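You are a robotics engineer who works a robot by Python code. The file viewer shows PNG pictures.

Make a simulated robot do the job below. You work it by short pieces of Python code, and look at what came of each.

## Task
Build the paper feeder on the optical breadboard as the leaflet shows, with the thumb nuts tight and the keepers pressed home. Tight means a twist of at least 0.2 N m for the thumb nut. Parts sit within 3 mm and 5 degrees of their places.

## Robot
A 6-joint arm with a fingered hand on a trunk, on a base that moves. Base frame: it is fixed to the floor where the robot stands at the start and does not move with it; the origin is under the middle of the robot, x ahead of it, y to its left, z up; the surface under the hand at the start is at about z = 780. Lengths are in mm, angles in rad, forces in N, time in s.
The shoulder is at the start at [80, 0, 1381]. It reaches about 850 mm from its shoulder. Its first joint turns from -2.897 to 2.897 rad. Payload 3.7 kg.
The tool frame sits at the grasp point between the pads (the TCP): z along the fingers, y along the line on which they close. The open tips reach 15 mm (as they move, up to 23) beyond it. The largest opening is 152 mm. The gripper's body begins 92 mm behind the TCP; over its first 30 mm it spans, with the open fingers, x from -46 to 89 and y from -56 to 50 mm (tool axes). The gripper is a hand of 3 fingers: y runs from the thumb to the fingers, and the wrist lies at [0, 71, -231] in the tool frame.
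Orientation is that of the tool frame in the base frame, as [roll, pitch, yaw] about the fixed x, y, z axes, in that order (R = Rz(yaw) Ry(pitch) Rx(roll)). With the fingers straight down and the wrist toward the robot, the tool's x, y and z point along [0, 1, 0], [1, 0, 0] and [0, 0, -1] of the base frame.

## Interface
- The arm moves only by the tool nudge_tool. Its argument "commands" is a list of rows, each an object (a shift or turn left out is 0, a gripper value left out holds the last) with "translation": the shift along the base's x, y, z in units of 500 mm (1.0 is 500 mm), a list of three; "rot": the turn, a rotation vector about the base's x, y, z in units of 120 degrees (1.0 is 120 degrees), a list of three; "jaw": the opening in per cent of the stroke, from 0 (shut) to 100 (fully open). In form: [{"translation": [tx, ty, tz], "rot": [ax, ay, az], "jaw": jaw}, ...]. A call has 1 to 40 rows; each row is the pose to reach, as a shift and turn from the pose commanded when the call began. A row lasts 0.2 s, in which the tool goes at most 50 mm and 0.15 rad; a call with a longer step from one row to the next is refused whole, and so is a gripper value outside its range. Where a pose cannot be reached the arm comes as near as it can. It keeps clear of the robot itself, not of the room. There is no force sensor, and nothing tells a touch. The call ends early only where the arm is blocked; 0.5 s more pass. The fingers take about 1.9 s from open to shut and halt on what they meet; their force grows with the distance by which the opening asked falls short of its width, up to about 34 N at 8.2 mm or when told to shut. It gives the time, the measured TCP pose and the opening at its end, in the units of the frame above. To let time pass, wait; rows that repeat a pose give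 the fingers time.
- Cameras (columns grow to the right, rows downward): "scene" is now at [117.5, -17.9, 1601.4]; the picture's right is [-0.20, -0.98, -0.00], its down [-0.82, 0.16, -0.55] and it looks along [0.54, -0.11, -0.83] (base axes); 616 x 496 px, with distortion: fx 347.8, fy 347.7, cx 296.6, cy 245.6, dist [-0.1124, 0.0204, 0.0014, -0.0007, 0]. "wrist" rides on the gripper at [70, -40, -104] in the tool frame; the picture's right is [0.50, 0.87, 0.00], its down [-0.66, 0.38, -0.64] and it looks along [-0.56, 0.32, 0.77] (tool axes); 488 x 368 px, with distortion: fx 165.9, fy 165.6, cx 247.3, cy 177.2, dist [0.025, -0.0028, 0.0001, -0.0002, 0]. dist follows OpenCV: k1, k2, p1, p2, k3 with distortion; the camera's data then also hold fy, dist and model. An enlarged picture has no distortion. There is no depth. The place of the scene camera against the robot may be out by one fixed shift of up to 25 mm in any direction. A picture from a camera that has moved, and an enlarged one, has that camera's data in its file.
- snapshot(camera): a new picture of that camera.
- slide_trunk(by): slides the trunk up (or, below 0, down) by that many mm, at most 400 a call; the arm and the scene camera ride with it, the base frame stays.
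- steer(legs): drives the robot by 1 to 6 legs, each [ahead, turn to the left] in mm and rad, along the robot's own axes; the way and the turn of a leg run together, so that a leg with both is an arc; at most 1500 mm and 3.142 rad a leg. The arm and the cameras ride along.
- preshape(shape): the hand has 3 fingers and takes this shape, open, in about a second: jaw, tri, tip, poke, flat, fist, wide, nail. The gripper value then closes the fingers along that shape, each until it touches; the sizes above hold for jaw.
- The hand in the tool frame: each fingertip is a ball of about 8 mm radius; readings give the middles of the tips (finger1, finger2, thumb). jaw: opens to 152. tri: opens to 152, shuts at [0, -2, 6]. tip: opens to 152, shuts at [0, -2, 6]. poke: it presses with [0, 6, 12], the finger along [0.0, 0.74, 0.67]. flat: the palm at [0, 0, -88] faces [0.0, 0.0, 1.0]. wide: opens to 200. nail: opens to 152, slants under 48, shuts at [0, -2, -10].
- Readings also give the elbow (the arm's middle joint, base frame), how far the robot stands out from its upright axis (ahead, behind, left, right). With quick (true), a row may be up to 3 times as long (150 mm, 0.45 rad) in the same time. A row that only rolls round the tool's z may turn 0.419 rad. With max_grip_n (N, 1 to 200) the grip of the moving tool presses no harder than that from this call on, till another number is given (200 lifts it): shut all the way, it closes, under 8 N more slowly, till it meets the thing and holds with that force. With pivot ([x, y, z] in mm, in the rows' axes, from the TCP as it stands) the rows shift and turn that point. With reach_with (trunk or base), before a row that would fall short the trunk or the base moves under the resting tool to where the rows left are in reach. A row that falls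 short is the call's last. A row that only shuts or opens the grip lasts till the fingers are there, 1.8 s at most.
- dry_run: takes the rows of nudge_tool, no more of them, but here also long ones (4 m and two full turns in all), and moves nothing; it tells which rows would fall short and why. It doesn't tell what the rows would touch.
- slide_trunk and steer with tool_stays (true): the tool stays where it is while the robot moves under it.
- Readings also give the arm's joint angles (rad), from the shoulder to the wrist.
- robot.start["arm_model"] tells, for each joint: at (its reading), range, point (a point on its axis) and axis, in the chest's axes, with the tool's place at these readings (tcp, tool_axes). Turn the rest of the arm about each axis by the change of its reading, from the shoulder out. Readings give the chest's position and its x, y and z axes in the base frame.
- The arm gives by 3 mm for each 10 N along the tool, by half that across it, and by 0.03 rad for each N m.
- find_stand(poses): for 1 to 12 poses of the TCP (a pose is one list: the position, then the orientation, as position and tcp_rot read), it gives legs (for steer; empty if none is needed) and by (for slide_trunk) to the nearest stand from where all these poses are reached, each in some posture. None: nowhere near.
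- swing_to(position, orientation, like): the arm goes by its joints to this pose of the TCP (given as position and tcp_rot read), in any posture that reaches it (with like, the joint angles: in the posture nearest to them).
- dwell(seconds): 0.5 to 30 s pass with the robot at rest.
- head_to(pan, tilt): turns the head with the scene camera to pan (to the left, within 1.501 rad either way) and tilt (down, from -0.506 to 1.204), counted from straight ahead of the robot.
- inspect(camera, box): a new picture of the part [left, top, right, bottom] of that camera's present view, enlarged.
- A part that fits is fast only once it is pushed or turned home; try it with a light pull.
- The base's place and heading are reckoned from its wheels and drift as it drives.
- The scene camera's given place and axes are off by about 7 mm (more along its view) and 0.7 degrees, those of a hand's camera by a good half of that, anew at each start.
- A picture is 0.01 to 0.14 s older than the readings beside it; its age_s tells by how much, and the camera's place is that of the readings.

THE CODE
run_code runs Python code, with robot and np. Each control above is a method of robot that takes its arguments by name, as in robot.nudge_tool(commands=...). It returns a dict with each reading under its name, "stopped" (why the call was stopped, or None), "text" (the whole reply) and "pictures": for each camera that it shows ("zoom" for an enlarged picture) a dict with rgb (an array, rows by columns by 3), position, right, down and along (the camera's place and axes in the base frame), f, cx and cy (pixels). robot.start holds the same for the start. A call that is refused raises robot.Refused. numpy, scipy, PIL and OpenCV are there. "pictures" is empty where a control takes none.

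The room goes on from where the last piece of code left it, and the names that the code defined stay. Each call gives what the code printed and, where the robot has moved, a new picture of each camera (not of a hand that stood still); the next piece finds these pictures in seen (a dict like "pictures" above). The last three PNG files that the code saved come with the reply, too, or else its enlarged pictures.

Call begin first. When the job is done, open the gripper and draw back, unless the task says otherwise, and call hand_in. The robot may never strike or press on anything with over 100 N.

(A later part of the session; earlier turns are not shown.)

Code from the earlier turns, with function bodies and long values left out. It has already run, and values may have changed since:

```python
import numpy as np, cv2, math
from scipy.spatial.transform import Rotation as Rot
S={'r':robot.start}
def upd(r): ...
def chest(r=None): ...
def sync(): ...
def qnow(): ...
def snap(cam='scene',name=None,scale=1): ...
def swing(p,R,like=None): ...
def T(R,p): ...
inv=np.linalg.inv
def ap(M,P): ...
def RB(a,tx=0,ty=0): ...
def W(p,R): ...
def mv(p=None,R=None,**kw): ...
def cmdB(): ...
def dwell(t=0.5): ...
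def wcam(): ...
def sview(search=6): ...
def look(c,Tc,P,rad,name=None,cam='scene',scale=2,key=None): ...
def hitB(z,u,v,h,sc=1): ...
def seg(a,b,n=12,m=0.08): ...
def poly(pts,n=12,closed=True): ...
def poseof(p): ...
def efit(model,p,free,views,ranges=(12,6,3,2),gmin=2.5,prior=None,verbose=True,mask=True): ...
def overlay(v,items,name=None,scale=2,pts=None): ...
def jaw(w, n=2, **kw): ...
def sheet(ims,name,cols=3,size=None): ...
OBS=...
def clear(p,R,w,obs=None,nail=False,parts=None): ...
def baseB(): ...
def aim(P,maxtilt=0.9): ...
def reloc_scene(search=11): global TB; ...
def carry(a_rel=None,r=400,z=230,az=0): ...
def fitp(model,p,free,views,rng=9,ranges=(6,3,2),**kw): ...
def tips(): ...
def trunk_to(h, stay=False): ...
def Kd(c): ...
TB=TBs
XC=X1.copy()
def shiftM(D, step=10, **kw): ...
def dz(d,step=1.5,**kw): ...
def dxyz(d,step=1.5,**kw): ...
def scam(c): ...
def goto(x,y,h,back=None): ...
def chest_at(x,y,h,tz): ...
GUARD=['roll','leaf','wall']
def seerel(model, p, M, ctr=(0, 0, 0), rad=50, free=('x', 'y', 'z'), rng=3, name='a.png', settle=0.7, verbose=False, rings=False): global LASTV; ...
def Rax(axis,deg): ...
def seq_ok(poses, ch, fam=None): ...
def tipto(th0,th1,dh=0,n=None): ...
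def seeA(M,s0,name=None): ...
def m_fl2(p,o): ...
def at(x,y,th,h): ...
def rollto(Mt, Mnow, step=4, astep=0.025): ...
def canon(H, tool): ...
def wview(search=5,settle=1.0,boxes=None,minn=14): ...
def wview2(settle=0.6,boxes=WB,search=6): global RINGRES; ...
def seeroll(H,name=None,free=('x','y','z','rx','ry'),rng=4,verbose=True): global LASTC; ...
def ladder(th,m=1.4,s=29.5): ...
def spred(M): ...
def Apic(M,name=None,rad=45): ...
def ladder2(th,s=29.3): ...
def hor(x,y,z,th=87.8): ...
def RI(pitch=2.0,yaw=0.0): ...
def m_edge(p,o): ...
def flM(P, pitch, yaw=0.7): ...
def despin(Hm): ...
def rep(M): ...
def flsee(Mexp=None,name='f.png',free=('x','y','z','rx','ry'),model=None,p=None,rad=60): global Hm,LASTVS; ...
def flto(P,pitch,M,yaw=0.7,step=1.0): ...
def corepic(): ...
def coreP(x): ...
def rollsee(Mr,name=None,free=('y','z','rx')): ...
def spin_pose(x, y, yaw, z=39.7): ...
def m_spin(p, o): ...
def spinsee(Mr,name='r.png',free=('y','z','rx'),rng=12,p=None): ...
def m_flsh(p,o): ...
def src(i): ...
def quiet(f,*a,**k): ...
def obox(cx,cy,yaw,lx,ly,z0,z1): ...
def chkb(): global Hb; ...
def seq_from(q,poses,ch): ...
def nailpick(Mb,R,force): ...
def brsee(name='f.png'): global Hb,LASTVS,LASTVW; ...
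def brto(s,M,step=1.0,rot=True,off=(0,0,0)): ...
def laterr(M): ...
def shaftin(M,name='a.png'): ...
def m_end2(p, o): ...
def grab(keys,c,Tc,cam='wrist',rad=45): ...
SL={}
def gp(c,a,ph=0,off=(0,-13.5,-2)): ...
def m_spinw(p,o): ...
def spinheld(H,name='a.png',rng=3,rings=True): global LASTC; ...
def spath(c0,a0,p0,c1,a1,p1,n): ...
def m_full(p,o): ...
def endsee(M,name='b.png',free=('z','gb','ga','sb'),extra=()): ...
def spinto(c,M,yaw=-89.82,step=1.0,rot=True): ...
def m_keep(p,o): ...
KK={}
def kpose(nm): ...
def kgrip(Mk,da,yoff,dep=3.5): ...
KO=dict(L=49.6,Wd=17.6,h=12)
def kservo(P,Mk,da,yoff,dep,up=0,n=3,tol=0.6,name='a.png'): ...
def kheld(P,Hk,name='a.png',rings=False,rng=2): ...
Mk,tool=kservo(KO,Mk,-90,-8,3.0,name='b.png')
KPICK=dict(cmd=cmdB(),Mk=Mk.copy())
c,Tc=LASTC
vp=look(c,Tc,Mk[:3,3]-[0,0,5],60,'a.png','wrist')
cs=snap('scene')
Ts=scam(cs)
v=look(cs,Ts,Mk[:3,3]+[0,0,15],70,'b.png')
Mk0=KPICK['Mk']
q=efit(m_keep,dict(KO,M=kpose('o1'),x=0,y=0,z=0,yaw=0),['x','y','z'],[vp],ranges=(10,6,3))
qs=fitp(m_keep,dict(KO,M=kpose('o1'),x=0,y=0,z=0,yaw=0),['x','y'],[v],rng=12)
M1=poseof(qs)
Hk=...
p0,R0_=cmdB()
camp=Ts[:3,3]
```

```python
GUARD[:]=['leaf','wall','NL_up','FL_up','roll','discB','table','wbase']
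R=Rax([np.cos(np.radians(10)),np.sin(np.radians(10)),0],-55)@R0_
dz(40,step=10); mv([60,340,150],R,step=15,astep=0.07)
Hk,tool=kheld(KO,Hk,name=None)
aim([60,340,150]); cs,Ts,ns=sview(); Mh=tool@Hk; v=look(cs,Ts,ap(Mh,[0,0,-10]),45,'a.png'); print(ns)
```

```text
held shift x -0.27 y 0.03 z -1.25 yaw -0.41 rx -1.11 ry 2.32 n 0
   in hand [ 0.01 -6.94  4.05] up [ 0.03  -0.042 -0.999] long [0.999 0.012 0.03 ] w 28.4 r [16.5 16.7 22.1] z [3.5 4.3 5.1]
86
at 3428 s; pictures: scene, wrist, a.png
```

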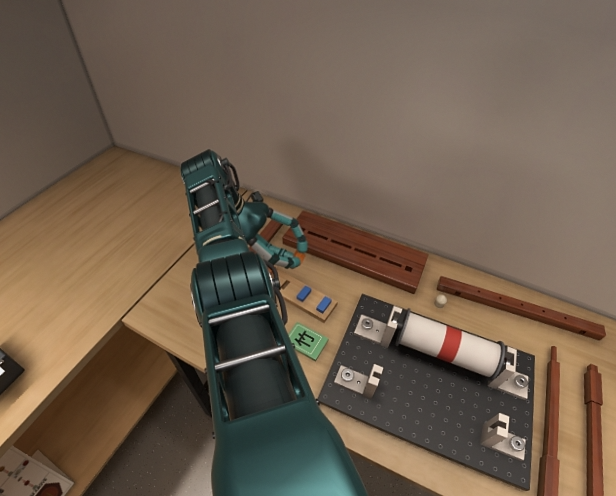

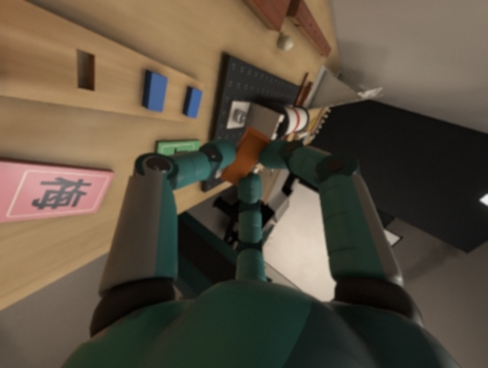

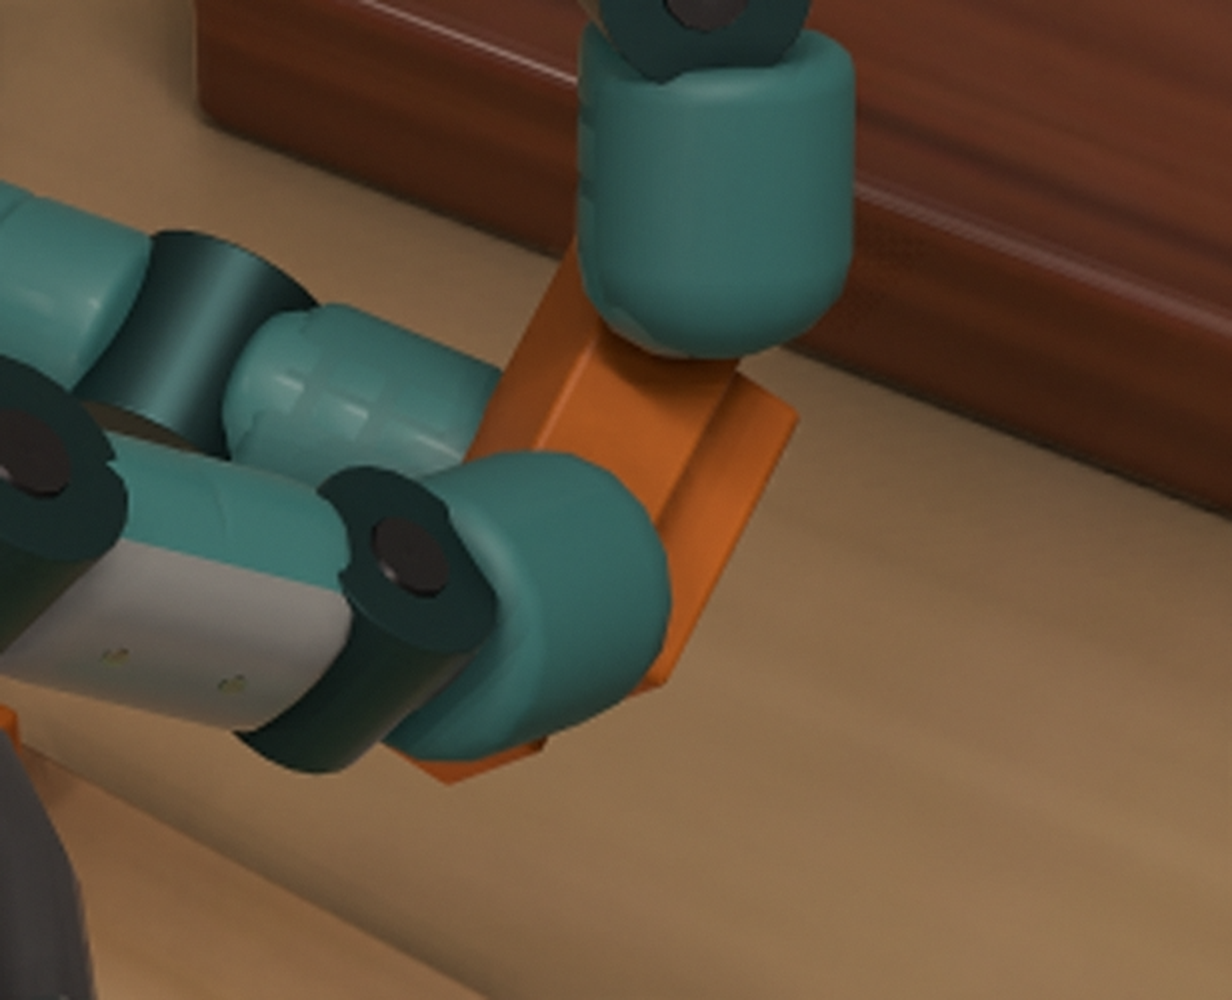

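```python
VPLUG=v; MPLUG=Mh.copy()
GUARD[:]=['leaf','wall']
pk,Rk=KPICK['cmd']
mv(pk+[0,0,50],Rk,step=25,astep=0.11,gmin=None); mv(pk+[0,0,12],Rk,step=12,gmin=None)
Hk,tool=kheld(KO,Hk,name='a.png'); print((inv(KPICK['Mk'])@tool@Hk).round(3))
def m_keepp(p,o):
    E,O=m_keep(p,o); a=p['pl']/2; b=p['pw']/2; z1=-p['h']-p['ph']
    E+=poly([(a,b,z1),(-a,b,z1),(-a,-b,z1),(a,-b,z1)],10)
    for sx in (1,-1):
        for sy in (1,-1): E.append(seg((sx*a,sy*b,-p['h']-0.5),(sx*a,sy*b,z1+0.5),5))
    return E,O+[('b',(-a,-b,z1),(a,b,-p['h']))]
q=dict(KO,M=MPLUG,x=0,y=0,z=0,yaw=0,rx=0,ry=0,pl=26.6,pw=9.5,ph=8)
q=fitp(m_keepp,q,['x','z','pl','ph'],[VPLUG],rng=4); overlay(VPLUG,[(m_keepp,q)],'b.png')
```

```text
held shift x 0.16 y -0.26 z 0.13 yaw -0.03 rx 1.40 ry -0.48 n 0
   in hand [ 0.17 -6.68  3.92] up [ 0.021 -0.018 -1.   ] long [1.    0.012 0.021] w 28.5 r [15.9 16.7 22.1] z [3.7 4.3 5.1]
[[ 1.     0.012  0.024  0.933]
 [-0.012  1.     0.025 -1.129]
 [-0.024 -0.025  0.999 13.592]
 [ 0.     0.     0.     1.   ]]
fit n [33] med 0.21 x=0.97(0.10) z=0.94(0.06) pl=23.79(0.32) ph=8.09(0.10)
at 3432 s; pictures: scene, wrist, a.png, b.png
```

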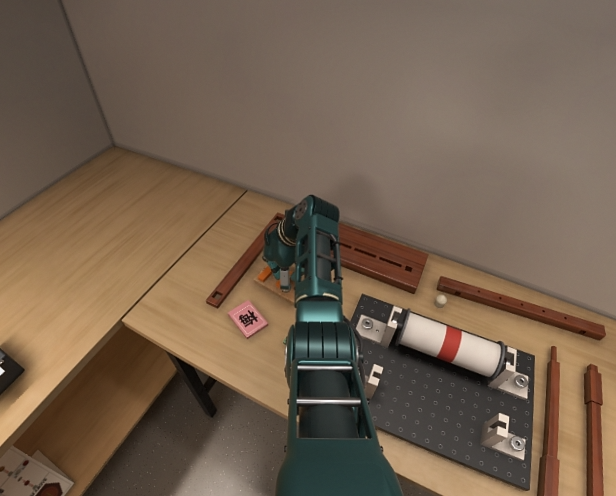

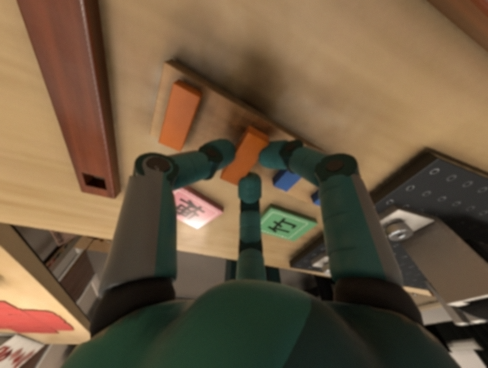

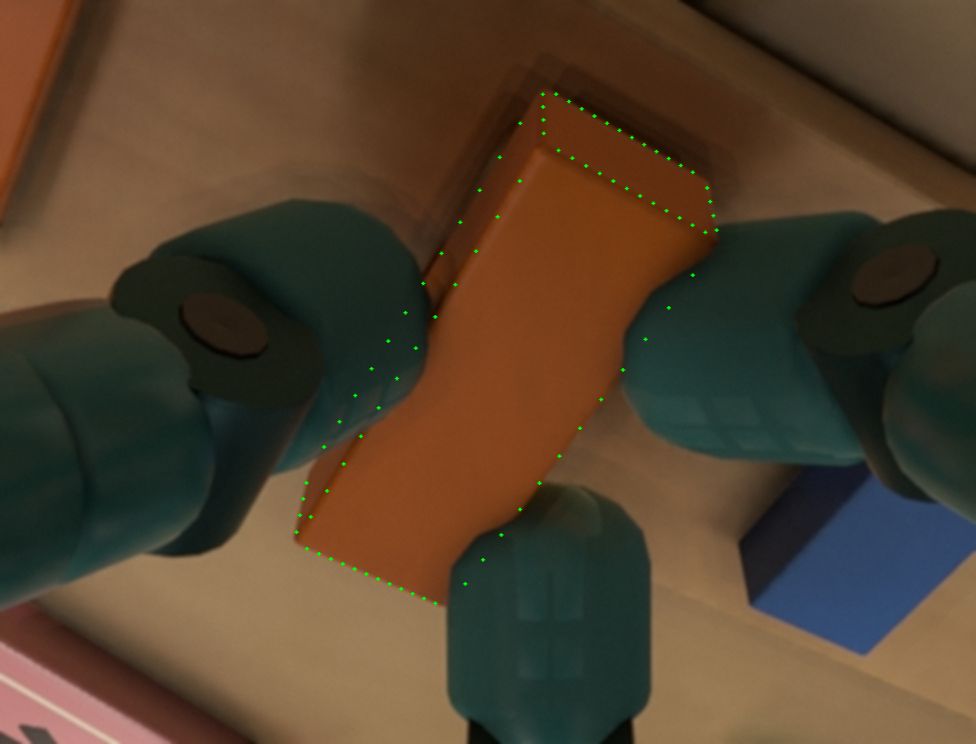

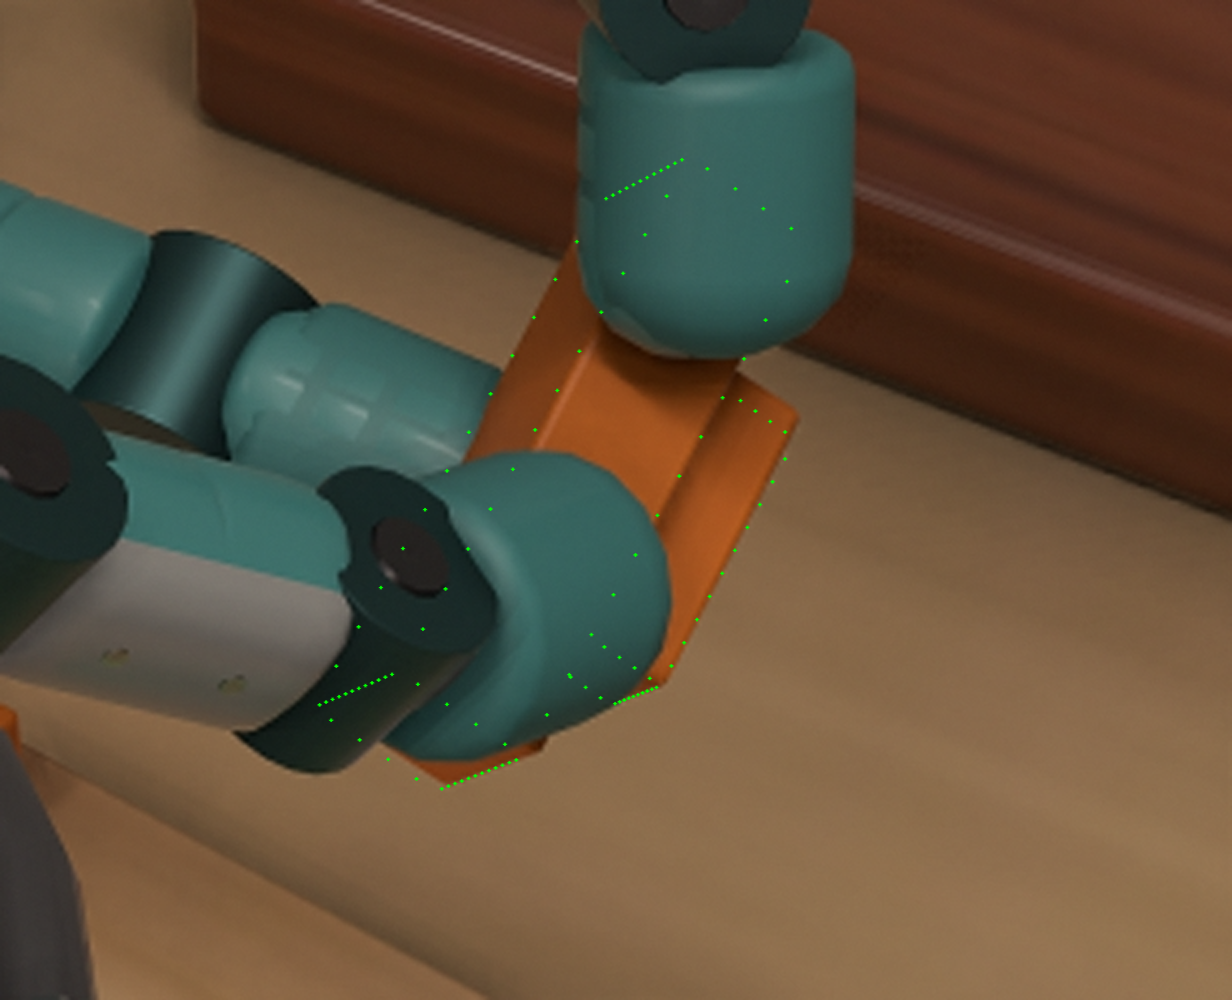

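```python
def relto(refP,Mref,Hk,P,name='a.png'):
    dwell(0.5); c=snap('wrist'); Tc=wcam(); tool=Tc@inv(XC)
    v1=look(c,Tc,Mref[:3,3]-[0,0,5],45,None,'wrist'); q1=fitp(m_keep,dict(refP,M=Mref,x=0,y=0,z=0,yaw=0,rx=0,ry=0),['x','y','z','yaw'],[v1],rng=4,verbose=False)
    Mh=tool@Hk; v2=look(c,Tc,ap(Mh,[0,0,-5]),45,None,'wrist'); q2=fitp(m_keep,dict(P,M=Mh,x=0,y=0,z=0,yaw=0,rx=0,ry=0),['x','y','z','yaw','rx','ry'],[v2],rng=2,verbose=False)
    if name: sheet([overlay(v1,[(m_keep,q1)]),overlay(v2,[(m_keep,q2)])],name,cols=2)
    return poseof(q1),poseof(q2),inv(tool)@poseof(q2)
M1=kpose('o1'); M1[:3,3]+=KPICK['Mk'][:3,3]-kpose('o2')[:3,3]
def pocket_err(M1,Mh):
    Mp=T(kpose('o1')[:3,:3],M1[:3,3])@T(np.eye(3),[0,-55,0]); e=ap(inv(Mp),ap(Mh,[0,0,-20]))+[0,0,20]
    print('plug off',e.round(2),'rot',np.degrees(Rot.from_matrix(Mp[:3,:3].T@Mh[:3,:3]).as_rotvec()).round(2)); return Mp,e
M1,Mh,Hk=relto(KO,M1,Hk,KO); Mp,e=pocket_err(M1,Mh)
rollto(Mp@T(np.eye(3),[0,0,9.5]),Mh,step=1.5)
M1,Mh,Hk=relto(KO,M1,Hk,KO); Mp,e=pocket_err(M1,Mh)
for z_ in (6,2,0):
    dxyz(Mp[:3,:3]@(np.array([0,0,z_])-e),step=0.8); M1,Mh,Hk=relto(KO,M1,Hk,KO); Mp,e=pocket_err(M1,Mh); print(Hk[:3,3].round(2))
    if e[2]>z_+1.5: print('held up'); break
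```

```text
plug off [ 0.74 -1.7  15.12] rot [-3.21 -0.38 -0.2 ]
plug off [ 0.53  1.21 11.06] rot [ 0.16 -1.62 -0.2 ]
plug off [0.37 0.42 5.79] rot [ 1.2  -1.22 -0.15]
[ 0.62 -7.24  2.11]
plug off [-0.08 -0.68  1.88] rot [ 0.92 -1.28 -0.16]
[ 0.53 -7.19  2.2 ]
plug off [ 0.38 -0.47  1.7 ] rot [ 0.4  -1.22 -0.24]
[ 0.49 -7.16  1.6 ]
held up
at 3440 s; pictures: scene, wrist, a.png
```

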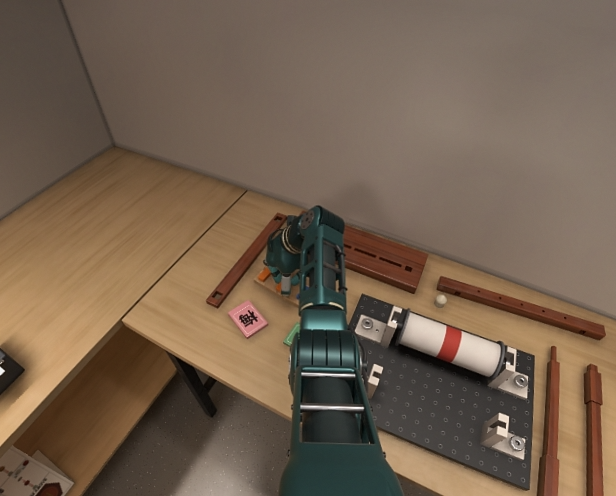

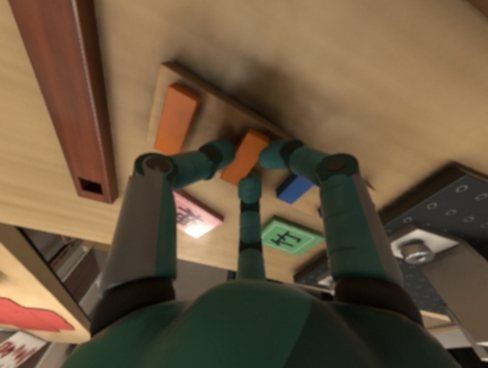

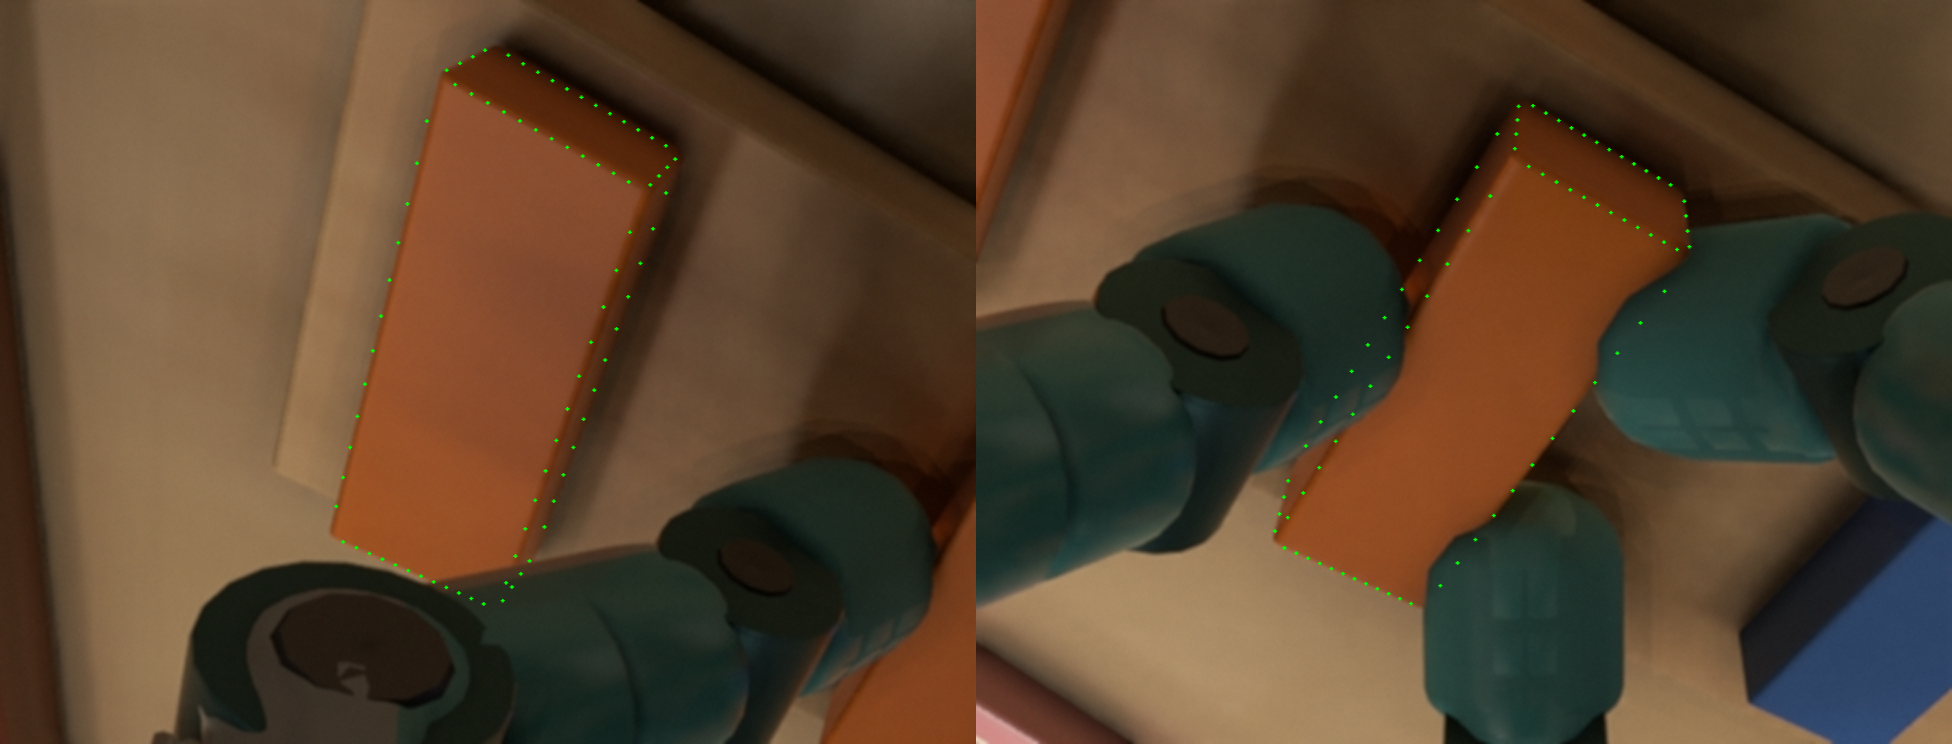

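```python
dz(0.8); jaw(32); jaw(44,n=3); dz(30,step=8)
Mk,tool,n=seerel(m_keep,KO,KPICK['Mk'],ctr=(0,0,-5),rad=55,free=('x','y','z','yaw'),rng=5,verbose=True,name=None)
mv([20,330,120],RB(-115),step=25)
def eg(nm,up): p,R=kgrip(kpose(nm),180,-27 if nm[0]=='o' else -21); return p+[0,0,up],R
def pl(k,up): 
    c_=SL[k]['ctr']; return np.array([c_[0]-(27 if k[0]=='F' else 21),c_[1],c_[2]+12+2.5+up]),RB(180)
res=[]
for x in (-340,-380,-420):
  for y in (-160,-120,-60,0):
    for h in (20,45,60):
      for tz in (440,490,540):
        ch=chest_at(x,y,h,tz)
        m1=seq_ok([eg('o1',0),eg('o1',60),eg('o2',60),eg('o2',0),eg('o2',130),pl('FL',40),pl('FL',-10)],ch,1)[0]
        if m1<0.08: continue
        m2=max((seq_ok([pl('FR',50),pl('FR',-10)],chest_at(x,y,h2,tz),1)[0],h2) for h2 in (-45,-60,-75))
        res.append((round(float(m1),2),round(float(m2[0]),2),x,y,h,tz,m2[1]))
res.sort(key=lambda t:-min(t[0],t[1])); print(res[:10]); res.sort(key=lambda t:-t[0]); print(res[:6])
```

```text
fit n [82] med 0.2 x=0.33(0.08) y=-0.95(0.05) z=0.73(0.16) yaw=-0.14(0.15)
[(0.12, -1.0, -340, 0, 20, 540, -45), (0.09, -1.0, -380, 0, 20, 540, -45)]
[(0.12, -1.0, -340, 0, 20, 540, -45), (0.09, -1.0, -380, 0, 20, 540, -45)]
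at 3447 s; pictures: scene, wrist, 6394_zoom.png
```

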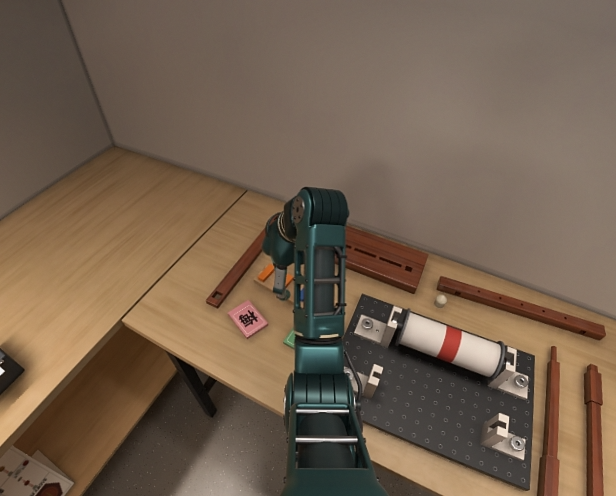

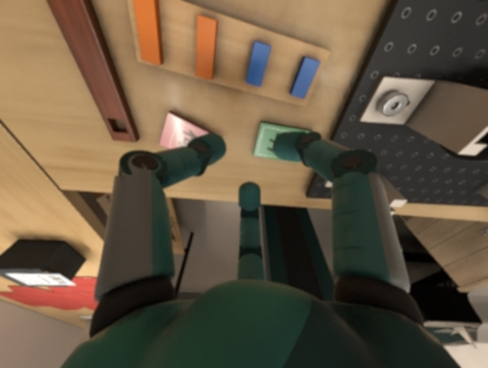

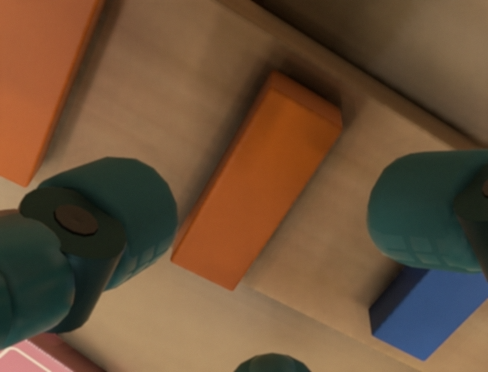

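```python
def bestz(poses,x,y,h,fam,tzs=(380,420,460,500,540,580,620,660)):
    return max((round(float(seq_ok(poses,chest_at(x,y,h,tz),fam)[0]),2),tz) for tz in tzs)
for x in (-380,-440,-500):
    for y in (-200,-100,-30,40,100):
        print(x,y,'pick',bestz([eg('o1',0),eg('o1',40),eg('o2',40),eg('o2',0)],x,y,0,1),'FL+',bestz([pl('FL',30),pl('FL',-10)],x,y,0,1),'FR+',bestz([pl('FR',30),pl('FR',-10)],x,y,0,1),'FR-',bestz([pl('FR',30),pl('FR',-10)],x,y,0,-1))
```

```text
-380 -200 pick (-1.0, 660) FL+ (0.66, 660) FR+ (0.24, 660) FR- (-1.0, 660)
-380 -100 pick (-1.0, 660) FL+ (0.46, 580) FR+ (-1.0, 660) FR- (-1.0, 660)
-380 -30 pick (0.35, 420) FL+ (0.34, 580) FR+ (-1.0, 660) FR- (0.23, 660)
-380 40 pick (0.47, 540) FL+ (0.19, 660) FR+ (-1.0, 660) FR- (0.36, 580)
-380 100 pick (0.59, 580) FL+ (-1.0, 660) FR+ (-1.0, 660) FR- (0.47, 580)
-440 -200 pick (-1.0, 660) FL+ (0.65, 620) FR+ (0.17, 660) FR- (-1.0, 660)
-440 -100 pick (-1.0, 660) FL+ (0.56, 660) FR+ (-1.0, 660) FR- (-1.0, 660)
-440 -30 pick (-1.0, 660) FL+ (0.36, 660) FR+ (-1.0, 660) FR- (0.17, 660)
-440 40 pick (0.45, 460) FL+ (0.13, 660) FR+ (-1.0, 660) FR- (0.4, 660)
-440 100 pick (0.55, 500) FL+ (-1.0, 660) FR+ (-1.0, 660) FR- (0.56, 660)
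-500 -200 pick (-1.0, 660) FL+ (0.56, 580) FR+ (0.14, 660) FR- (-1.0, 660)
-500 -100 pick (-1.0, 660) FL+ (0.52, 660) FR+ (-1.0, 660) FR- (-1.0, 660)
-500 -30 pick (-1.0, 660) FL+ (0.32, 660) FR+ (-1.0, 660) FR- (0.14, 660)
-500 40 pick (0.27, 380) FL+ (0.1, 660) FR+ (-1.0, 660) FR- (0.35, 660)
-500 100 pick (0.48, 420) FL+ (-1.0, 660) FR+ (-1.0, 660) FR- (0.52, 660)
at 3447 s; pictures: none, as the robot has not moved
```

```python
GUARD[:]=['leaf','wall','NL_up','NR_up','FL_up','FR_up','roll','discB','discA']
trunk_to(600)
mv(*carry(-130,450,215,az=20),step=30)
goto(-390,0,0)
reloc_scene()
mv(*carry(-130,430,215,az=40),step=30); print(cmdB()[0],qnow())
t0=S['r']['time_s']; swing(*W(*carry(130,430,215,az=40))); print(cmdB()[0],qnow(),S['r']['time_s']-t0)
b=baseB()
for tz in (440,470,500,530): print(tz,seq_ok([eg('o1',0),eg('o1',40),eg('o2',40),eg('o2',0),eg('o2',60)],chest_at(b[0],b[1],b[2],tz),1)[0],seq_ok([eg('o2',60),eg('o2',130),pl('FL',40),pl('FL',-10)],chest_at(b[0],b[1],b[2],tz),1)[0])
```

```text
legs [[0.0, -0.68], [135.57, 0.0], [0.0, 0.67]] gap 180
reloc scene 60 0.006 [-2.339  0.23   0.488 -0.001  0.     0.002]
base [-390.636    2.293    0.261]
[-43.55  228.853 215.   ] [-0.525  0.222  0.     2.19   0.641 -1.934  2.484]
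[-43.55  228.853 215.   ] [-0.874  0.225  0.     2.185 -0.639 -1.937 -2.477] 5.900000000000091
440 0.32071828162110205 -1
470 0.3937030866016178 0.026948976594975083
500 0.34753444852970067 0.09689031837106477
530 -1 0.12960438152378728
at 3469 s; pictures: scene, wrist, loc.png
```

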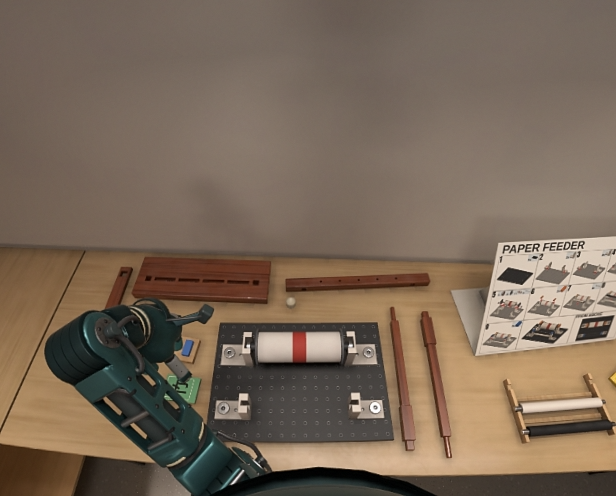

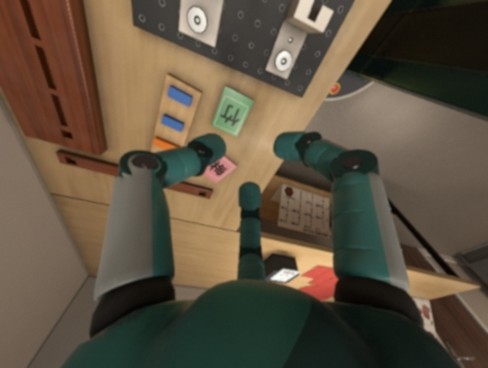

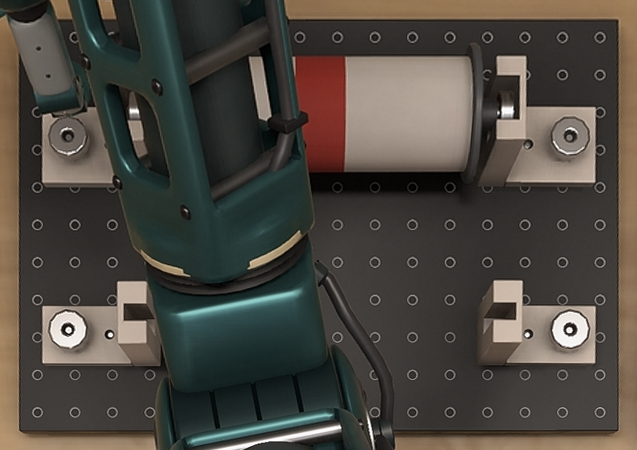

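```python
pe,Re=eg('o2',0)
mv([20,340,190],RB(171),jaw=100*116/152,step=30)
r=upd(robot.slide_trunk(by=-105.)); dwell(0.8); sync(); print(cmdB()[0],chest()[0][2]-TB[2,3])
mv(pe+[0,0,35],Re,step=15)
Mk=kpose('o2'); Mk,tool,n=seerel(m_keep,KO,Mk,ctr=(0,0,-5),rad=55,free=('x','y','z','yaw'),rng=6,verbose=True,name=None)
Mk,tool=kservo(KO,Mk,180,-27,4.0,up=14,n=1,name=None)
Mk,tool=kservo(KO,Mk,180,-27,4.0,name='b.png'); Hk=inv(tool)@Mk; print(Hk,tips())
```

```text
[ 20.165 340.592  84.559] 493.5594655089768
fit n [68] med 0.21 x=-1.58(0.04) y=-0.07(0.09) z=1.15(0.18) yaw=-0.23(0.17)
 off [ -1.22   0.77 -21.51] [ 0.13  0.07 -0.04]
 off [-0.59 -1.51  0.35] [ 0.13  0.07 -0.12]
 off [ -0.58  -1.45 -13.68] [ 0.13  0.07 -0.05]
 off [ 0.64  0.51 -0.58] [ 0.13  0.07 -0.11]
 off [ 0.34  1.15 -0.58] [ 0.13  0.07 -0.04]
 off [ 0.57 -0.79  0.51] [ 0.13  0.07 -0.1 ]
[[  0.002  -1.      0.002   0.73 ]
 [ -1.     -0.002  -0.002 -27.685]
 [  0.002  -0.002  -1.      1.531]
 [  0.      0.      0.      1.   ]] w 113.4 r [65.7 66.6 66.2] z [5.8 6.9 6.5]
at 3483 s; pictures: scene, wrist, b.png
```

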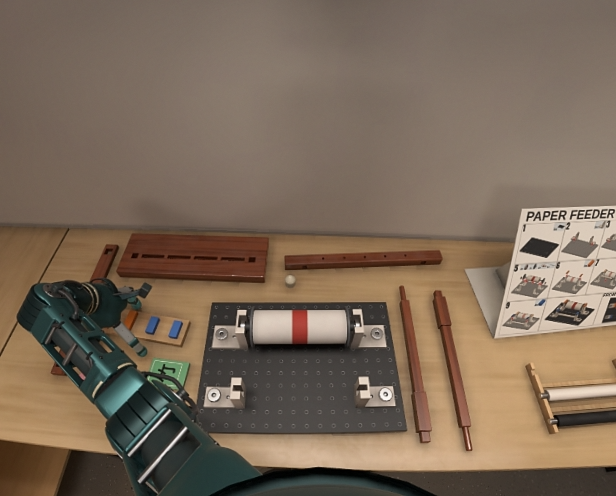

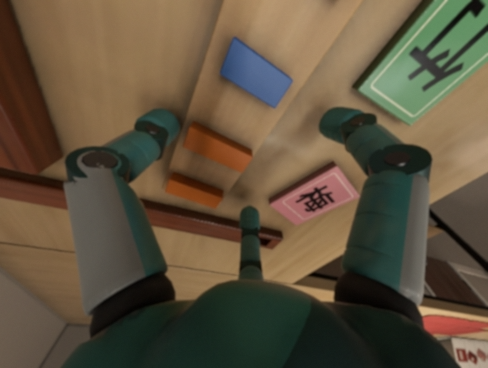

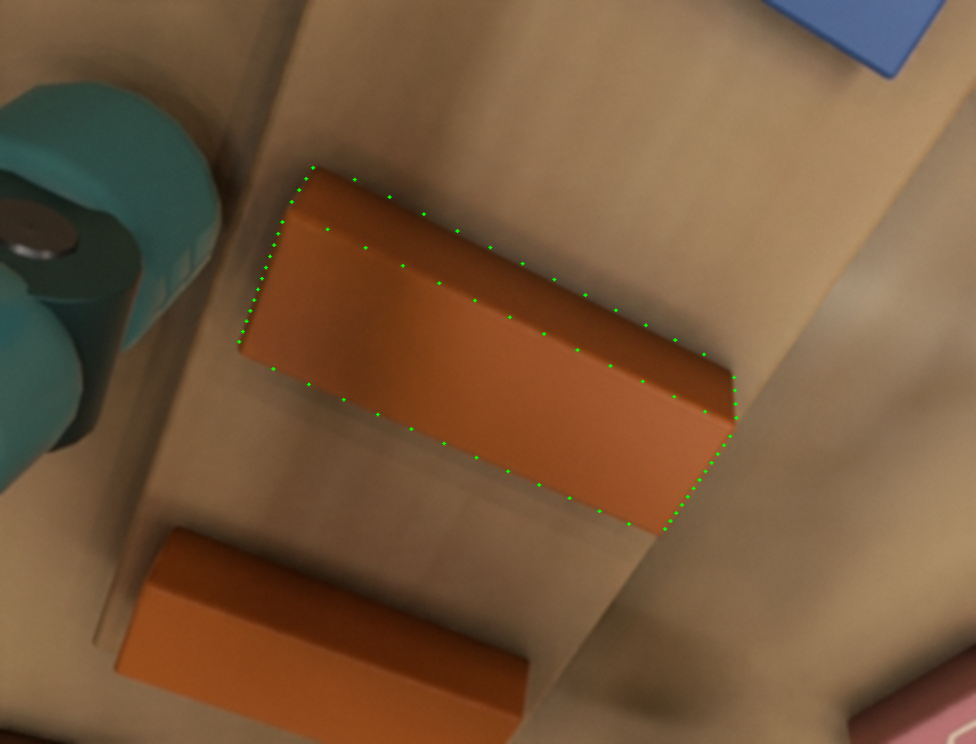

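```python
jaw(108,max_grip_n=5)
for w in (102,96,88,76):
    jaw(w,n=3); print(w,end=' '); Hk,tool=kheld(KO,Hk,name='a.png' if w==76 else None)
    if abs(Hk[2,2])<0.99 or Hk[1,3]>-23: print('keeper pushed'); break
```

```text
102 held shift x -2.04 y 0.62 z -1.19 yaw 0.84 rx 1.16 ry 0.46 n 0
   in hand [  0.1  -25.64   2.71] up [ 0.022 -0.01  -1.   ] long [-0.013 -1.     0.01 ] w 102.7 r [58.7 59.  58.6] z [5.6 6.4 5.7]
96 held shift x -2.20 y -0.35 z -0.16 yaw 1.67 rx -0.11 ry -0.31 n 0
   in hand [  0.48 -23.45   2.86] up [ 0.02  -0.005 -1.   ] long [-0.042 -0.999  0.004] w 96.2 r [55.5 55.9 56.9] z [6.2 7.5 6.7]
88 held shift x -1.37 y -0.40 z 0.05 yaw 1.58 rx -0.12 ry -0.04 n 0
   in hand [  0.94 -22.1    2.81] up [ 0.018 -0.004 -1.   ] long [-0.07  -0.998  0.002] w 88.3 r [52.2 52.  53.3] z [6.1 6.1 6.1]
keeper pushed
at 3489 s; pictures: scene, wrist, 6443_zoom.png, 6447_zoom.png, 6451_zoom.png
```

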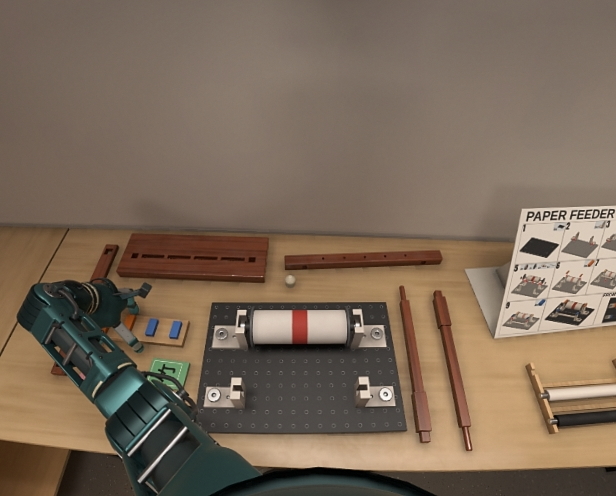

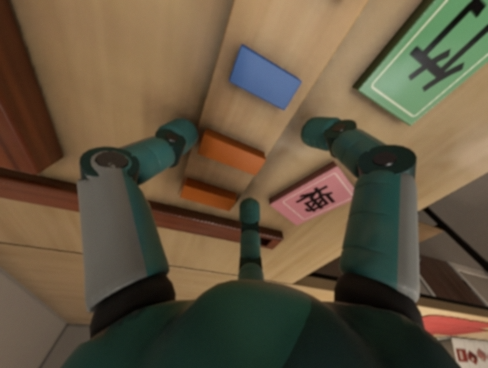

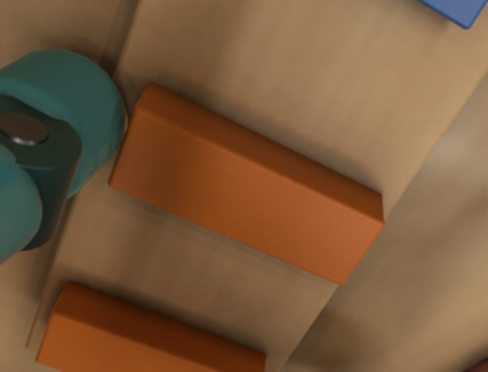

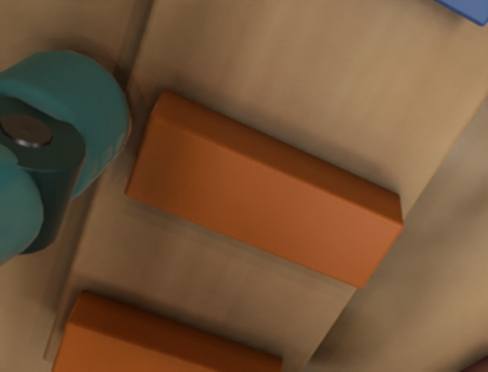

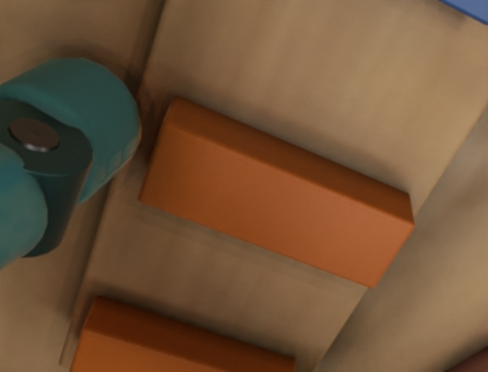

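```python
jaw(116,n=3); dz(40,step=10)
mv([20,330,130],RB(165),jaw=100*70/152,step=25)
trunk_to(590)
mv(*carry(130,430,215,az=40),step=30)
swing(*W(*carry(-130,430,215,az=40)))
mv([70,215,170],RB(-125),step=25)
cw,Tw,n=wview(); print(n); kv1=look(cw,Tw,[85,360,0],130,None,'wrist')
mv([-20,60,190],RB(-125),step=30)
aim([60,250,0]); cs,Ts,ns=sview(); print(ns); kv2=look(cs,Ts,[85,352,0],125,None)
def ksurvey(views,names,rng=9):
    for nm in names:
        q=fitp(m_keep,dict(KK[nm]),['x','y','yaw'],views,rng=rng); KK[nm]=q; q['z']=9.4
        OBS['k'+nm]=obox(q['x'],q['y'],q['yaw'],q['L']+0.4,18,-3,9.4)
for nm in KK: KK[nm]['yaw']=-5.1
d_=Rax([0,0,1],-5.1)@np.array([0,1.,0]); c2_=np.array([84.9-5.5,379.5,0])
for nm,i in (('o1',1),('o2',0),('b1',-1),('b2',-2)): KK[nm]['x'],KK[nm]['y']=(c2_+d_*55*i)[:2]
ksurvey([kv1,kv2],KK.keys())
sheet([overlay(v,[(m_keep,q) for q in KK.values()],scale=1.5) for v in (kv2,kv1)],'a.png',cols=2)
```

```text
70
56
fit n [77, 84] med 0.28 x=80.59(0.04) y=433.35(0.06) yaw=-4.81(0.21)
fit n [77, 84] med 0.29 x=73.56(0.04) y=379.19(0.05) yaw=-5.10(0.19)
fit n [84, 84] med 0.27 x=70.81(0.05) y=323.99(0.04) yaw=-5.02(0.21)
fit n [82, 84] med 0.24 x=66.18(0.05) y=269.27(0.04) yaw=-4.85(0.19)
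at 3514 s; pictures: scene, wrist, a.png
```

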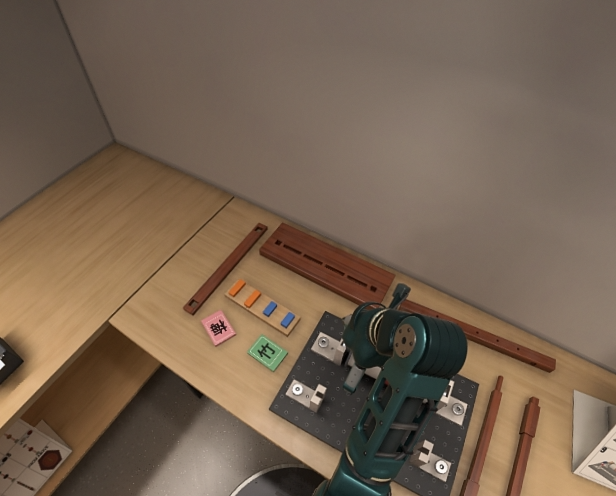

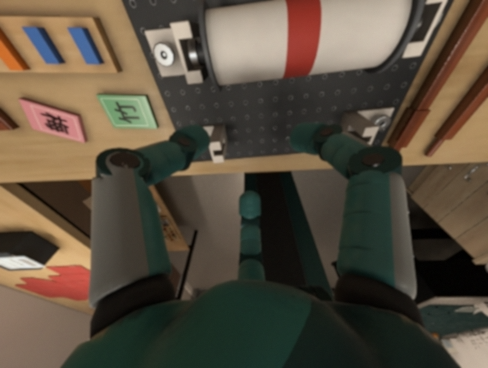

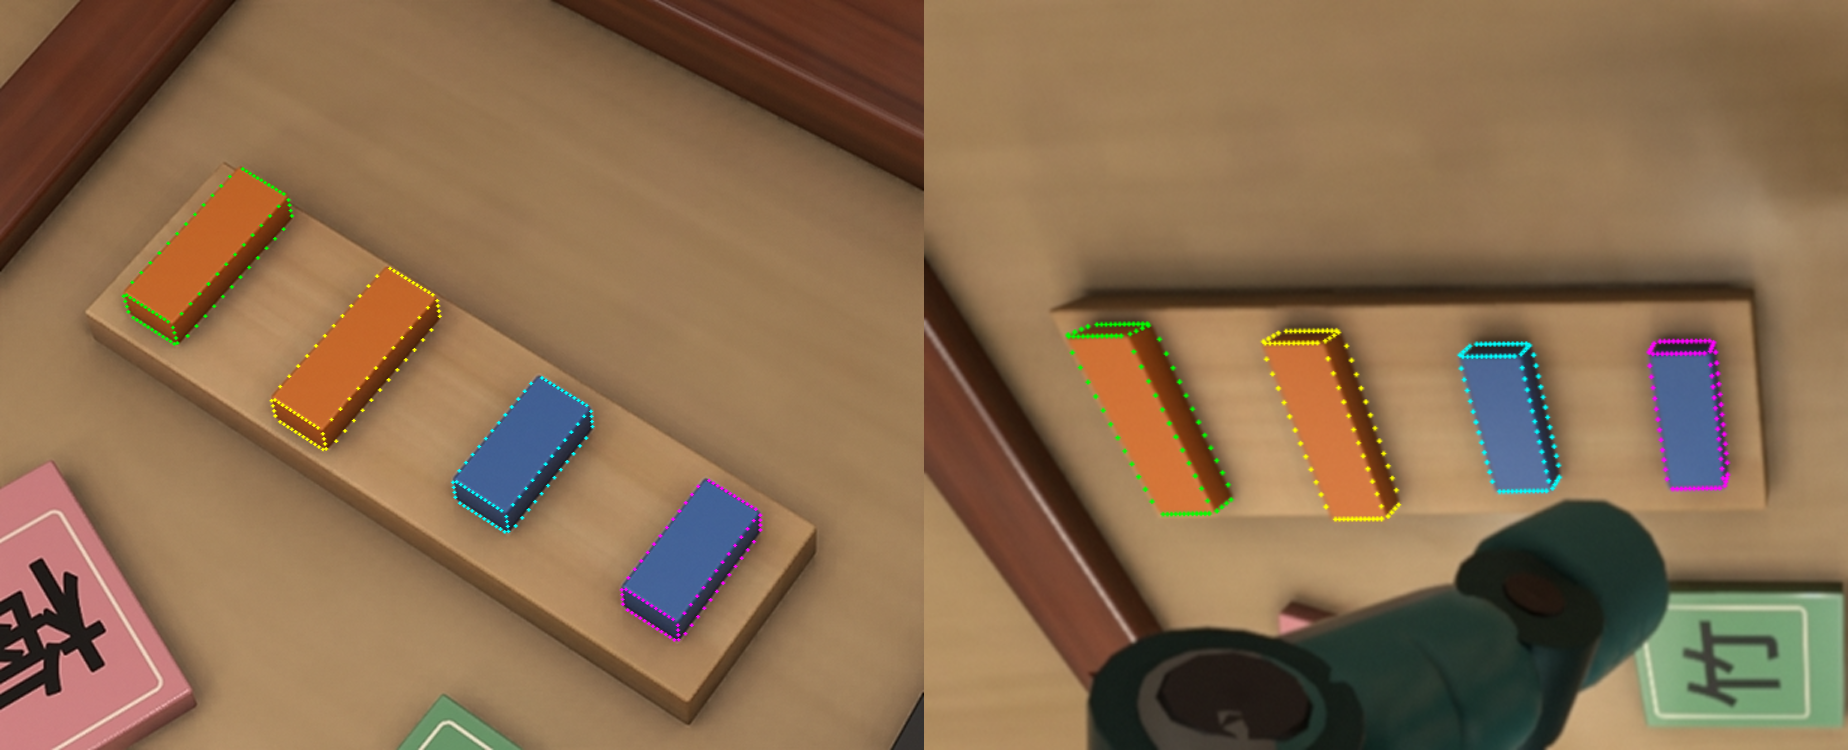

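```python
cb=np.mean([[KK[k]['x'],KK[k]['y']] for k in ('o1','b2')],0); OBS['kblock']=obox(cb[0],cb[1],-4.9,60,204,-18,-2.7)
def egrip(Mk,da,ph,L=49.6,dep=4.5):
    a=np.degrees(np.arctan2(Mk[1,0],Mk[0,0]))+da; R=RB(a)@Rax([1,0,0],ph); yh=(L/2+7)/0.866/2
    return ap(Mk,[0,0,-dep])-R@np.array([0,yh,5.5]),R
def seatM(k,up=0): 
    q=SL[k]['q']; yaw=q['yaw']+(90 if k[1]=='L' else -90); c_=SL[k]['ctr']; return T(Rax([0,0,1],yaw),[c_[0],c_[1],c_[2]+12+up])
ob={k:OBS[k] for k in ('kblock','ko1','ko2','kb1','xbar','wbase','table')}
for ph in (14,18,22):
    for nm in ('o2','o1'): print(ph,nm,clear(*egrip(kpose(nm),-90,ph),70,ob),clear(*egrip(kpose(nm),-90,ph),57,ob)['kblock'])
ob2={k:OBS[k] for k in ('roll','discA','discB','FL_up','FR_up','NL_up','NR_up')}
for ph in (14,18,22):
    for k in ('FL','FR'): print(ph,k,clear(*egrip(seatM(k),-90,ph),np.array([57,57,48]),ob2))
b=baseB()
for ph in (14,18):
  for tz in (460,500,540,580,620,678):
    ch=chest_at(b[0],b[1],b[2],tz); up=lambda pr,d:(pr[0]+[0,0,d],pr[1])
    print(ph,tz,[round(float(seq_ok([up(pr,u0),up(pr,u1)],ch,-1)[0]),2) for pr,u0,u1 in ((egrip(kpose('o1'),-90,ph),0,50),(egrip(kpose('o2'),-90,ph),0,50),(egrip(seatM('FL'),-90,ph),0,40),(egrip(seatM('FR'),-90,ph),0,40))])
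```

```text
14 o2 {'kblock': (-0.4, 0), 'ko1': (1.4, 2), 'ko2': (3.7, 0), 'kb1': (33.9, 0), 'xbar': (46.9, 2), 'wbase': (83.9, 0), 'table': (12.2, 0)} (-1.4, 0)
14 o1 {'kblock': (1.0, 1), 'ko1': (3.7, 0), 'ko2': (30.4, 1), 'kb1': (81.5, 1), 'xbar': (12.8, 2), 'wbase': (79.2, 0), 'table': (12.2, 0)} (-1.2, 1)
18 o2 {'kblock': (-0.6, 0), 'ko1': (5.5, 2), 'ko2': (3.7, 1), 'kb1': (32.8, 0), 'xbar': (49.6, 2), 'wbase': (83.3, 0), 'table': (12.0, 0)} (-1.3, 0)
18 o1 {'kblock': (0.9, 1), 'ko1': (3.7, 0), 'ko2': (29.0, 1), 'kb1': (78.8, 1), 'xbar': (16.9, 2), 'wbase': (78.6, 0), 'table': (12.0, 0)} (-1.2, 1)
22 o2 {'kblock': (-0.7, 0), 'ko1': (9.5, 2), 'ko2': (3.7, 1), 'kb1': (31.6, 0), 'xbar': (52.7, 2), 'wbase': (82.5, 0), 'table': (11.8, 0)} (-1.3, 0)
22 o1 {'kblock': (0.7, 1), 'ko1': (3.7, 0), 'ko2': (27.8, 1), 'kb1': (75.8, 1), 'xbar': (20.9, 2), 'wbase': (77.8, 0), 'table': (11.8, 0)} (-1.2, 1)
14 FL {'roll': (18.7, 0), 'discA': (171.3, 3), 'discB': (10.9, 0), 'FL_up': (1.1, 0), 'FR_up': (192.1, 3), 'NL_up': (66.4, 1), 'NR_up': (201.2, 1)}
14 FR {'roll': (3.1, 2), 'discA': (10.9, 1), 'discB': (141.0, 2), 'FL_up': (160.6, 2), 'FR_up': (1.2, 0), 'NL_up': (195.0, 2), 'NR_up': (67.1, 1)}
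18 FL {'roll': (18.6, 0), 'discA': (163.7, 3), 'discB': (10.6, 0), 'FL_up': (1.2, 0), 'FR_up': (184.5, 3), 'NL_up': (66.1, 1), 'NR_up': (197.7, 1)}
18 FR {'roll': (6.5, 2), 'discA': (10.9, 1), 'discB': (145.8, 2), 'FL_up': (164.4, 2), 'FR_up': (1.2, 0), 'NL_up': (196.9, 2), 'NR_up': (66.8, 1)}
22 FL {'roll': (18.4, 0), 'discA': (153.0, 3), 'discB': (10.2, 0), 'FL_up': (1.2, 0), 'FR_up': (173.1, 3), 'NL_up': (65.9, 1), 'NR_up': (194.2, 1)}
22 FR {'roll': (9.8, 2), 'discA': (10.8, 1), 'discB': (149.0, 2), 'FL_up': (166.4, 2), 'FR_up': (1.2, 0), 'NL_up': (198.4, 2), 'NR_up': (66.5, 1)}
14 460 [0.6, 0.64, -1.0, -1.0]
14 500 [0.5, 0.69, 0.03, -1.0]
14 540 [0.37, 0.59, 0.1, -1.0]
14 580 [-1.0, 0.45, 0.17, -1.0]
14 620 [-1.0, -1.0, 0.25, -1.0]
14 678 [-1.0, -1.0, 0.38, -1.0]
18 460 [0.63, 0.67, 0.0, -1.0]
18 500 [0.54, 0.71, 0.06, -1.0]
18 540 [0.41, 0.6, 0.12, -1.0]
18 580 [-1.0, 0.47, 0.18, -1.0]
18 620 [-1.0, -1.0, 0.25, -1.0]
18 678 [-1.0, -1.0, 0.37, -1.0]
at 3514 s; pictures: none, as the robot has not moved
```

```python
def eservo(P,Mk,da,ph,dep,up=0,n=3,tol=0.6,name='a.png'):
    for i in range(n+1):
        Mk,tool,k=seerel(m_keep,P,Mk,ctr=(0,0,-5),rad=50,free=('x','y','z','yaw'),rng=3,name=name)
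        pg,Rg=egrip(Mk,da,ph,P['L'],dep); e=pg+[0,0,up]-tool[:3,3]; er=Rot.from_matrix(Rg@tool[:3,:3].T).as_rotvec(); print(' off',e.round(2),np.degrees(er).round(2))
        if (np.linalg.norm(e[:2])<tol and abs(e[2])<0.5 and np.abs(er).max()<0.012) or i==n: return Mk,tool
        D=T(Rot.from_rotvec(er*(np.abs(er).max()>0.008)).as_matrix(),[0,0,0]); D[:3,3]=tool[:3,3]-D[:3,:3]@tool[:3,3]+e*(0.8 if np.linalg.norm(e)<2 else 1); shiftM(D,step=5)
pg,Rg=egrip(kpose('o1'),-90,14)
mv([40,300,170],RB(-110),jaw=100*70/152,step=30)
r=upd(robot.slide_trunk(by=-55.)); dwell(0.8); sync(); print(cmdB()[0],chest()[0][2]-TB[2,3])
mv(pg+[0,0,60],Rg,step=20); mv(pg+[0,0,30],Rg,step=12)
Mk,tool,n=seerel(m_keep,KO,kpose('o1'),ctr=(0,0,-5),rad=55,free=('x','y','z','yaw'),rng=6,verbose=True,name=None)
Mk,tool=eservo(KO,Mk,-90,14,4.0,up=14,n=1,name=None)
Mk,tool=eservo(KO,Mk,-90,14,4.0,name='b.png'); Hk=inv(tool)@Mk; print(Hk,tips())
```

```text
[ 39.426 300.784 116.459] 535.4594655089769
fit n [73] med 0.29 x=-1.05(0.12) y=-1.12(0.06) z=-1.93(0.22) yaw=-0.06(0.16)
 off [ -1.19   0.56 -16.19] [-0.29  0.08 -0.17]
 off [-0.07 -0.08  0.36] [-0.29  0.08 -0.02]
 off [ -0.02  -0.06 -13.59] [-0.29  0.08 -0.04]
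 off [0.93 0.49 0.83] [-0.29  0.08 -0.17]
 off [-0.04 -0.15 -0.11] [-0.29  0.08 -0.19]
[[ 1.     0.003  0.001 -0.088]
 [ 0.004 -0.969 -0.247 17.581]
 [ 0.     0.247 -0.969  1.596]
 [ 0.     0.     0.     1.   ]] w 69.5 r [44.4 42.4 43.1] z [6.  6.2 6. ]
at 3529 s; pictures: scene, wrist, b.png
```

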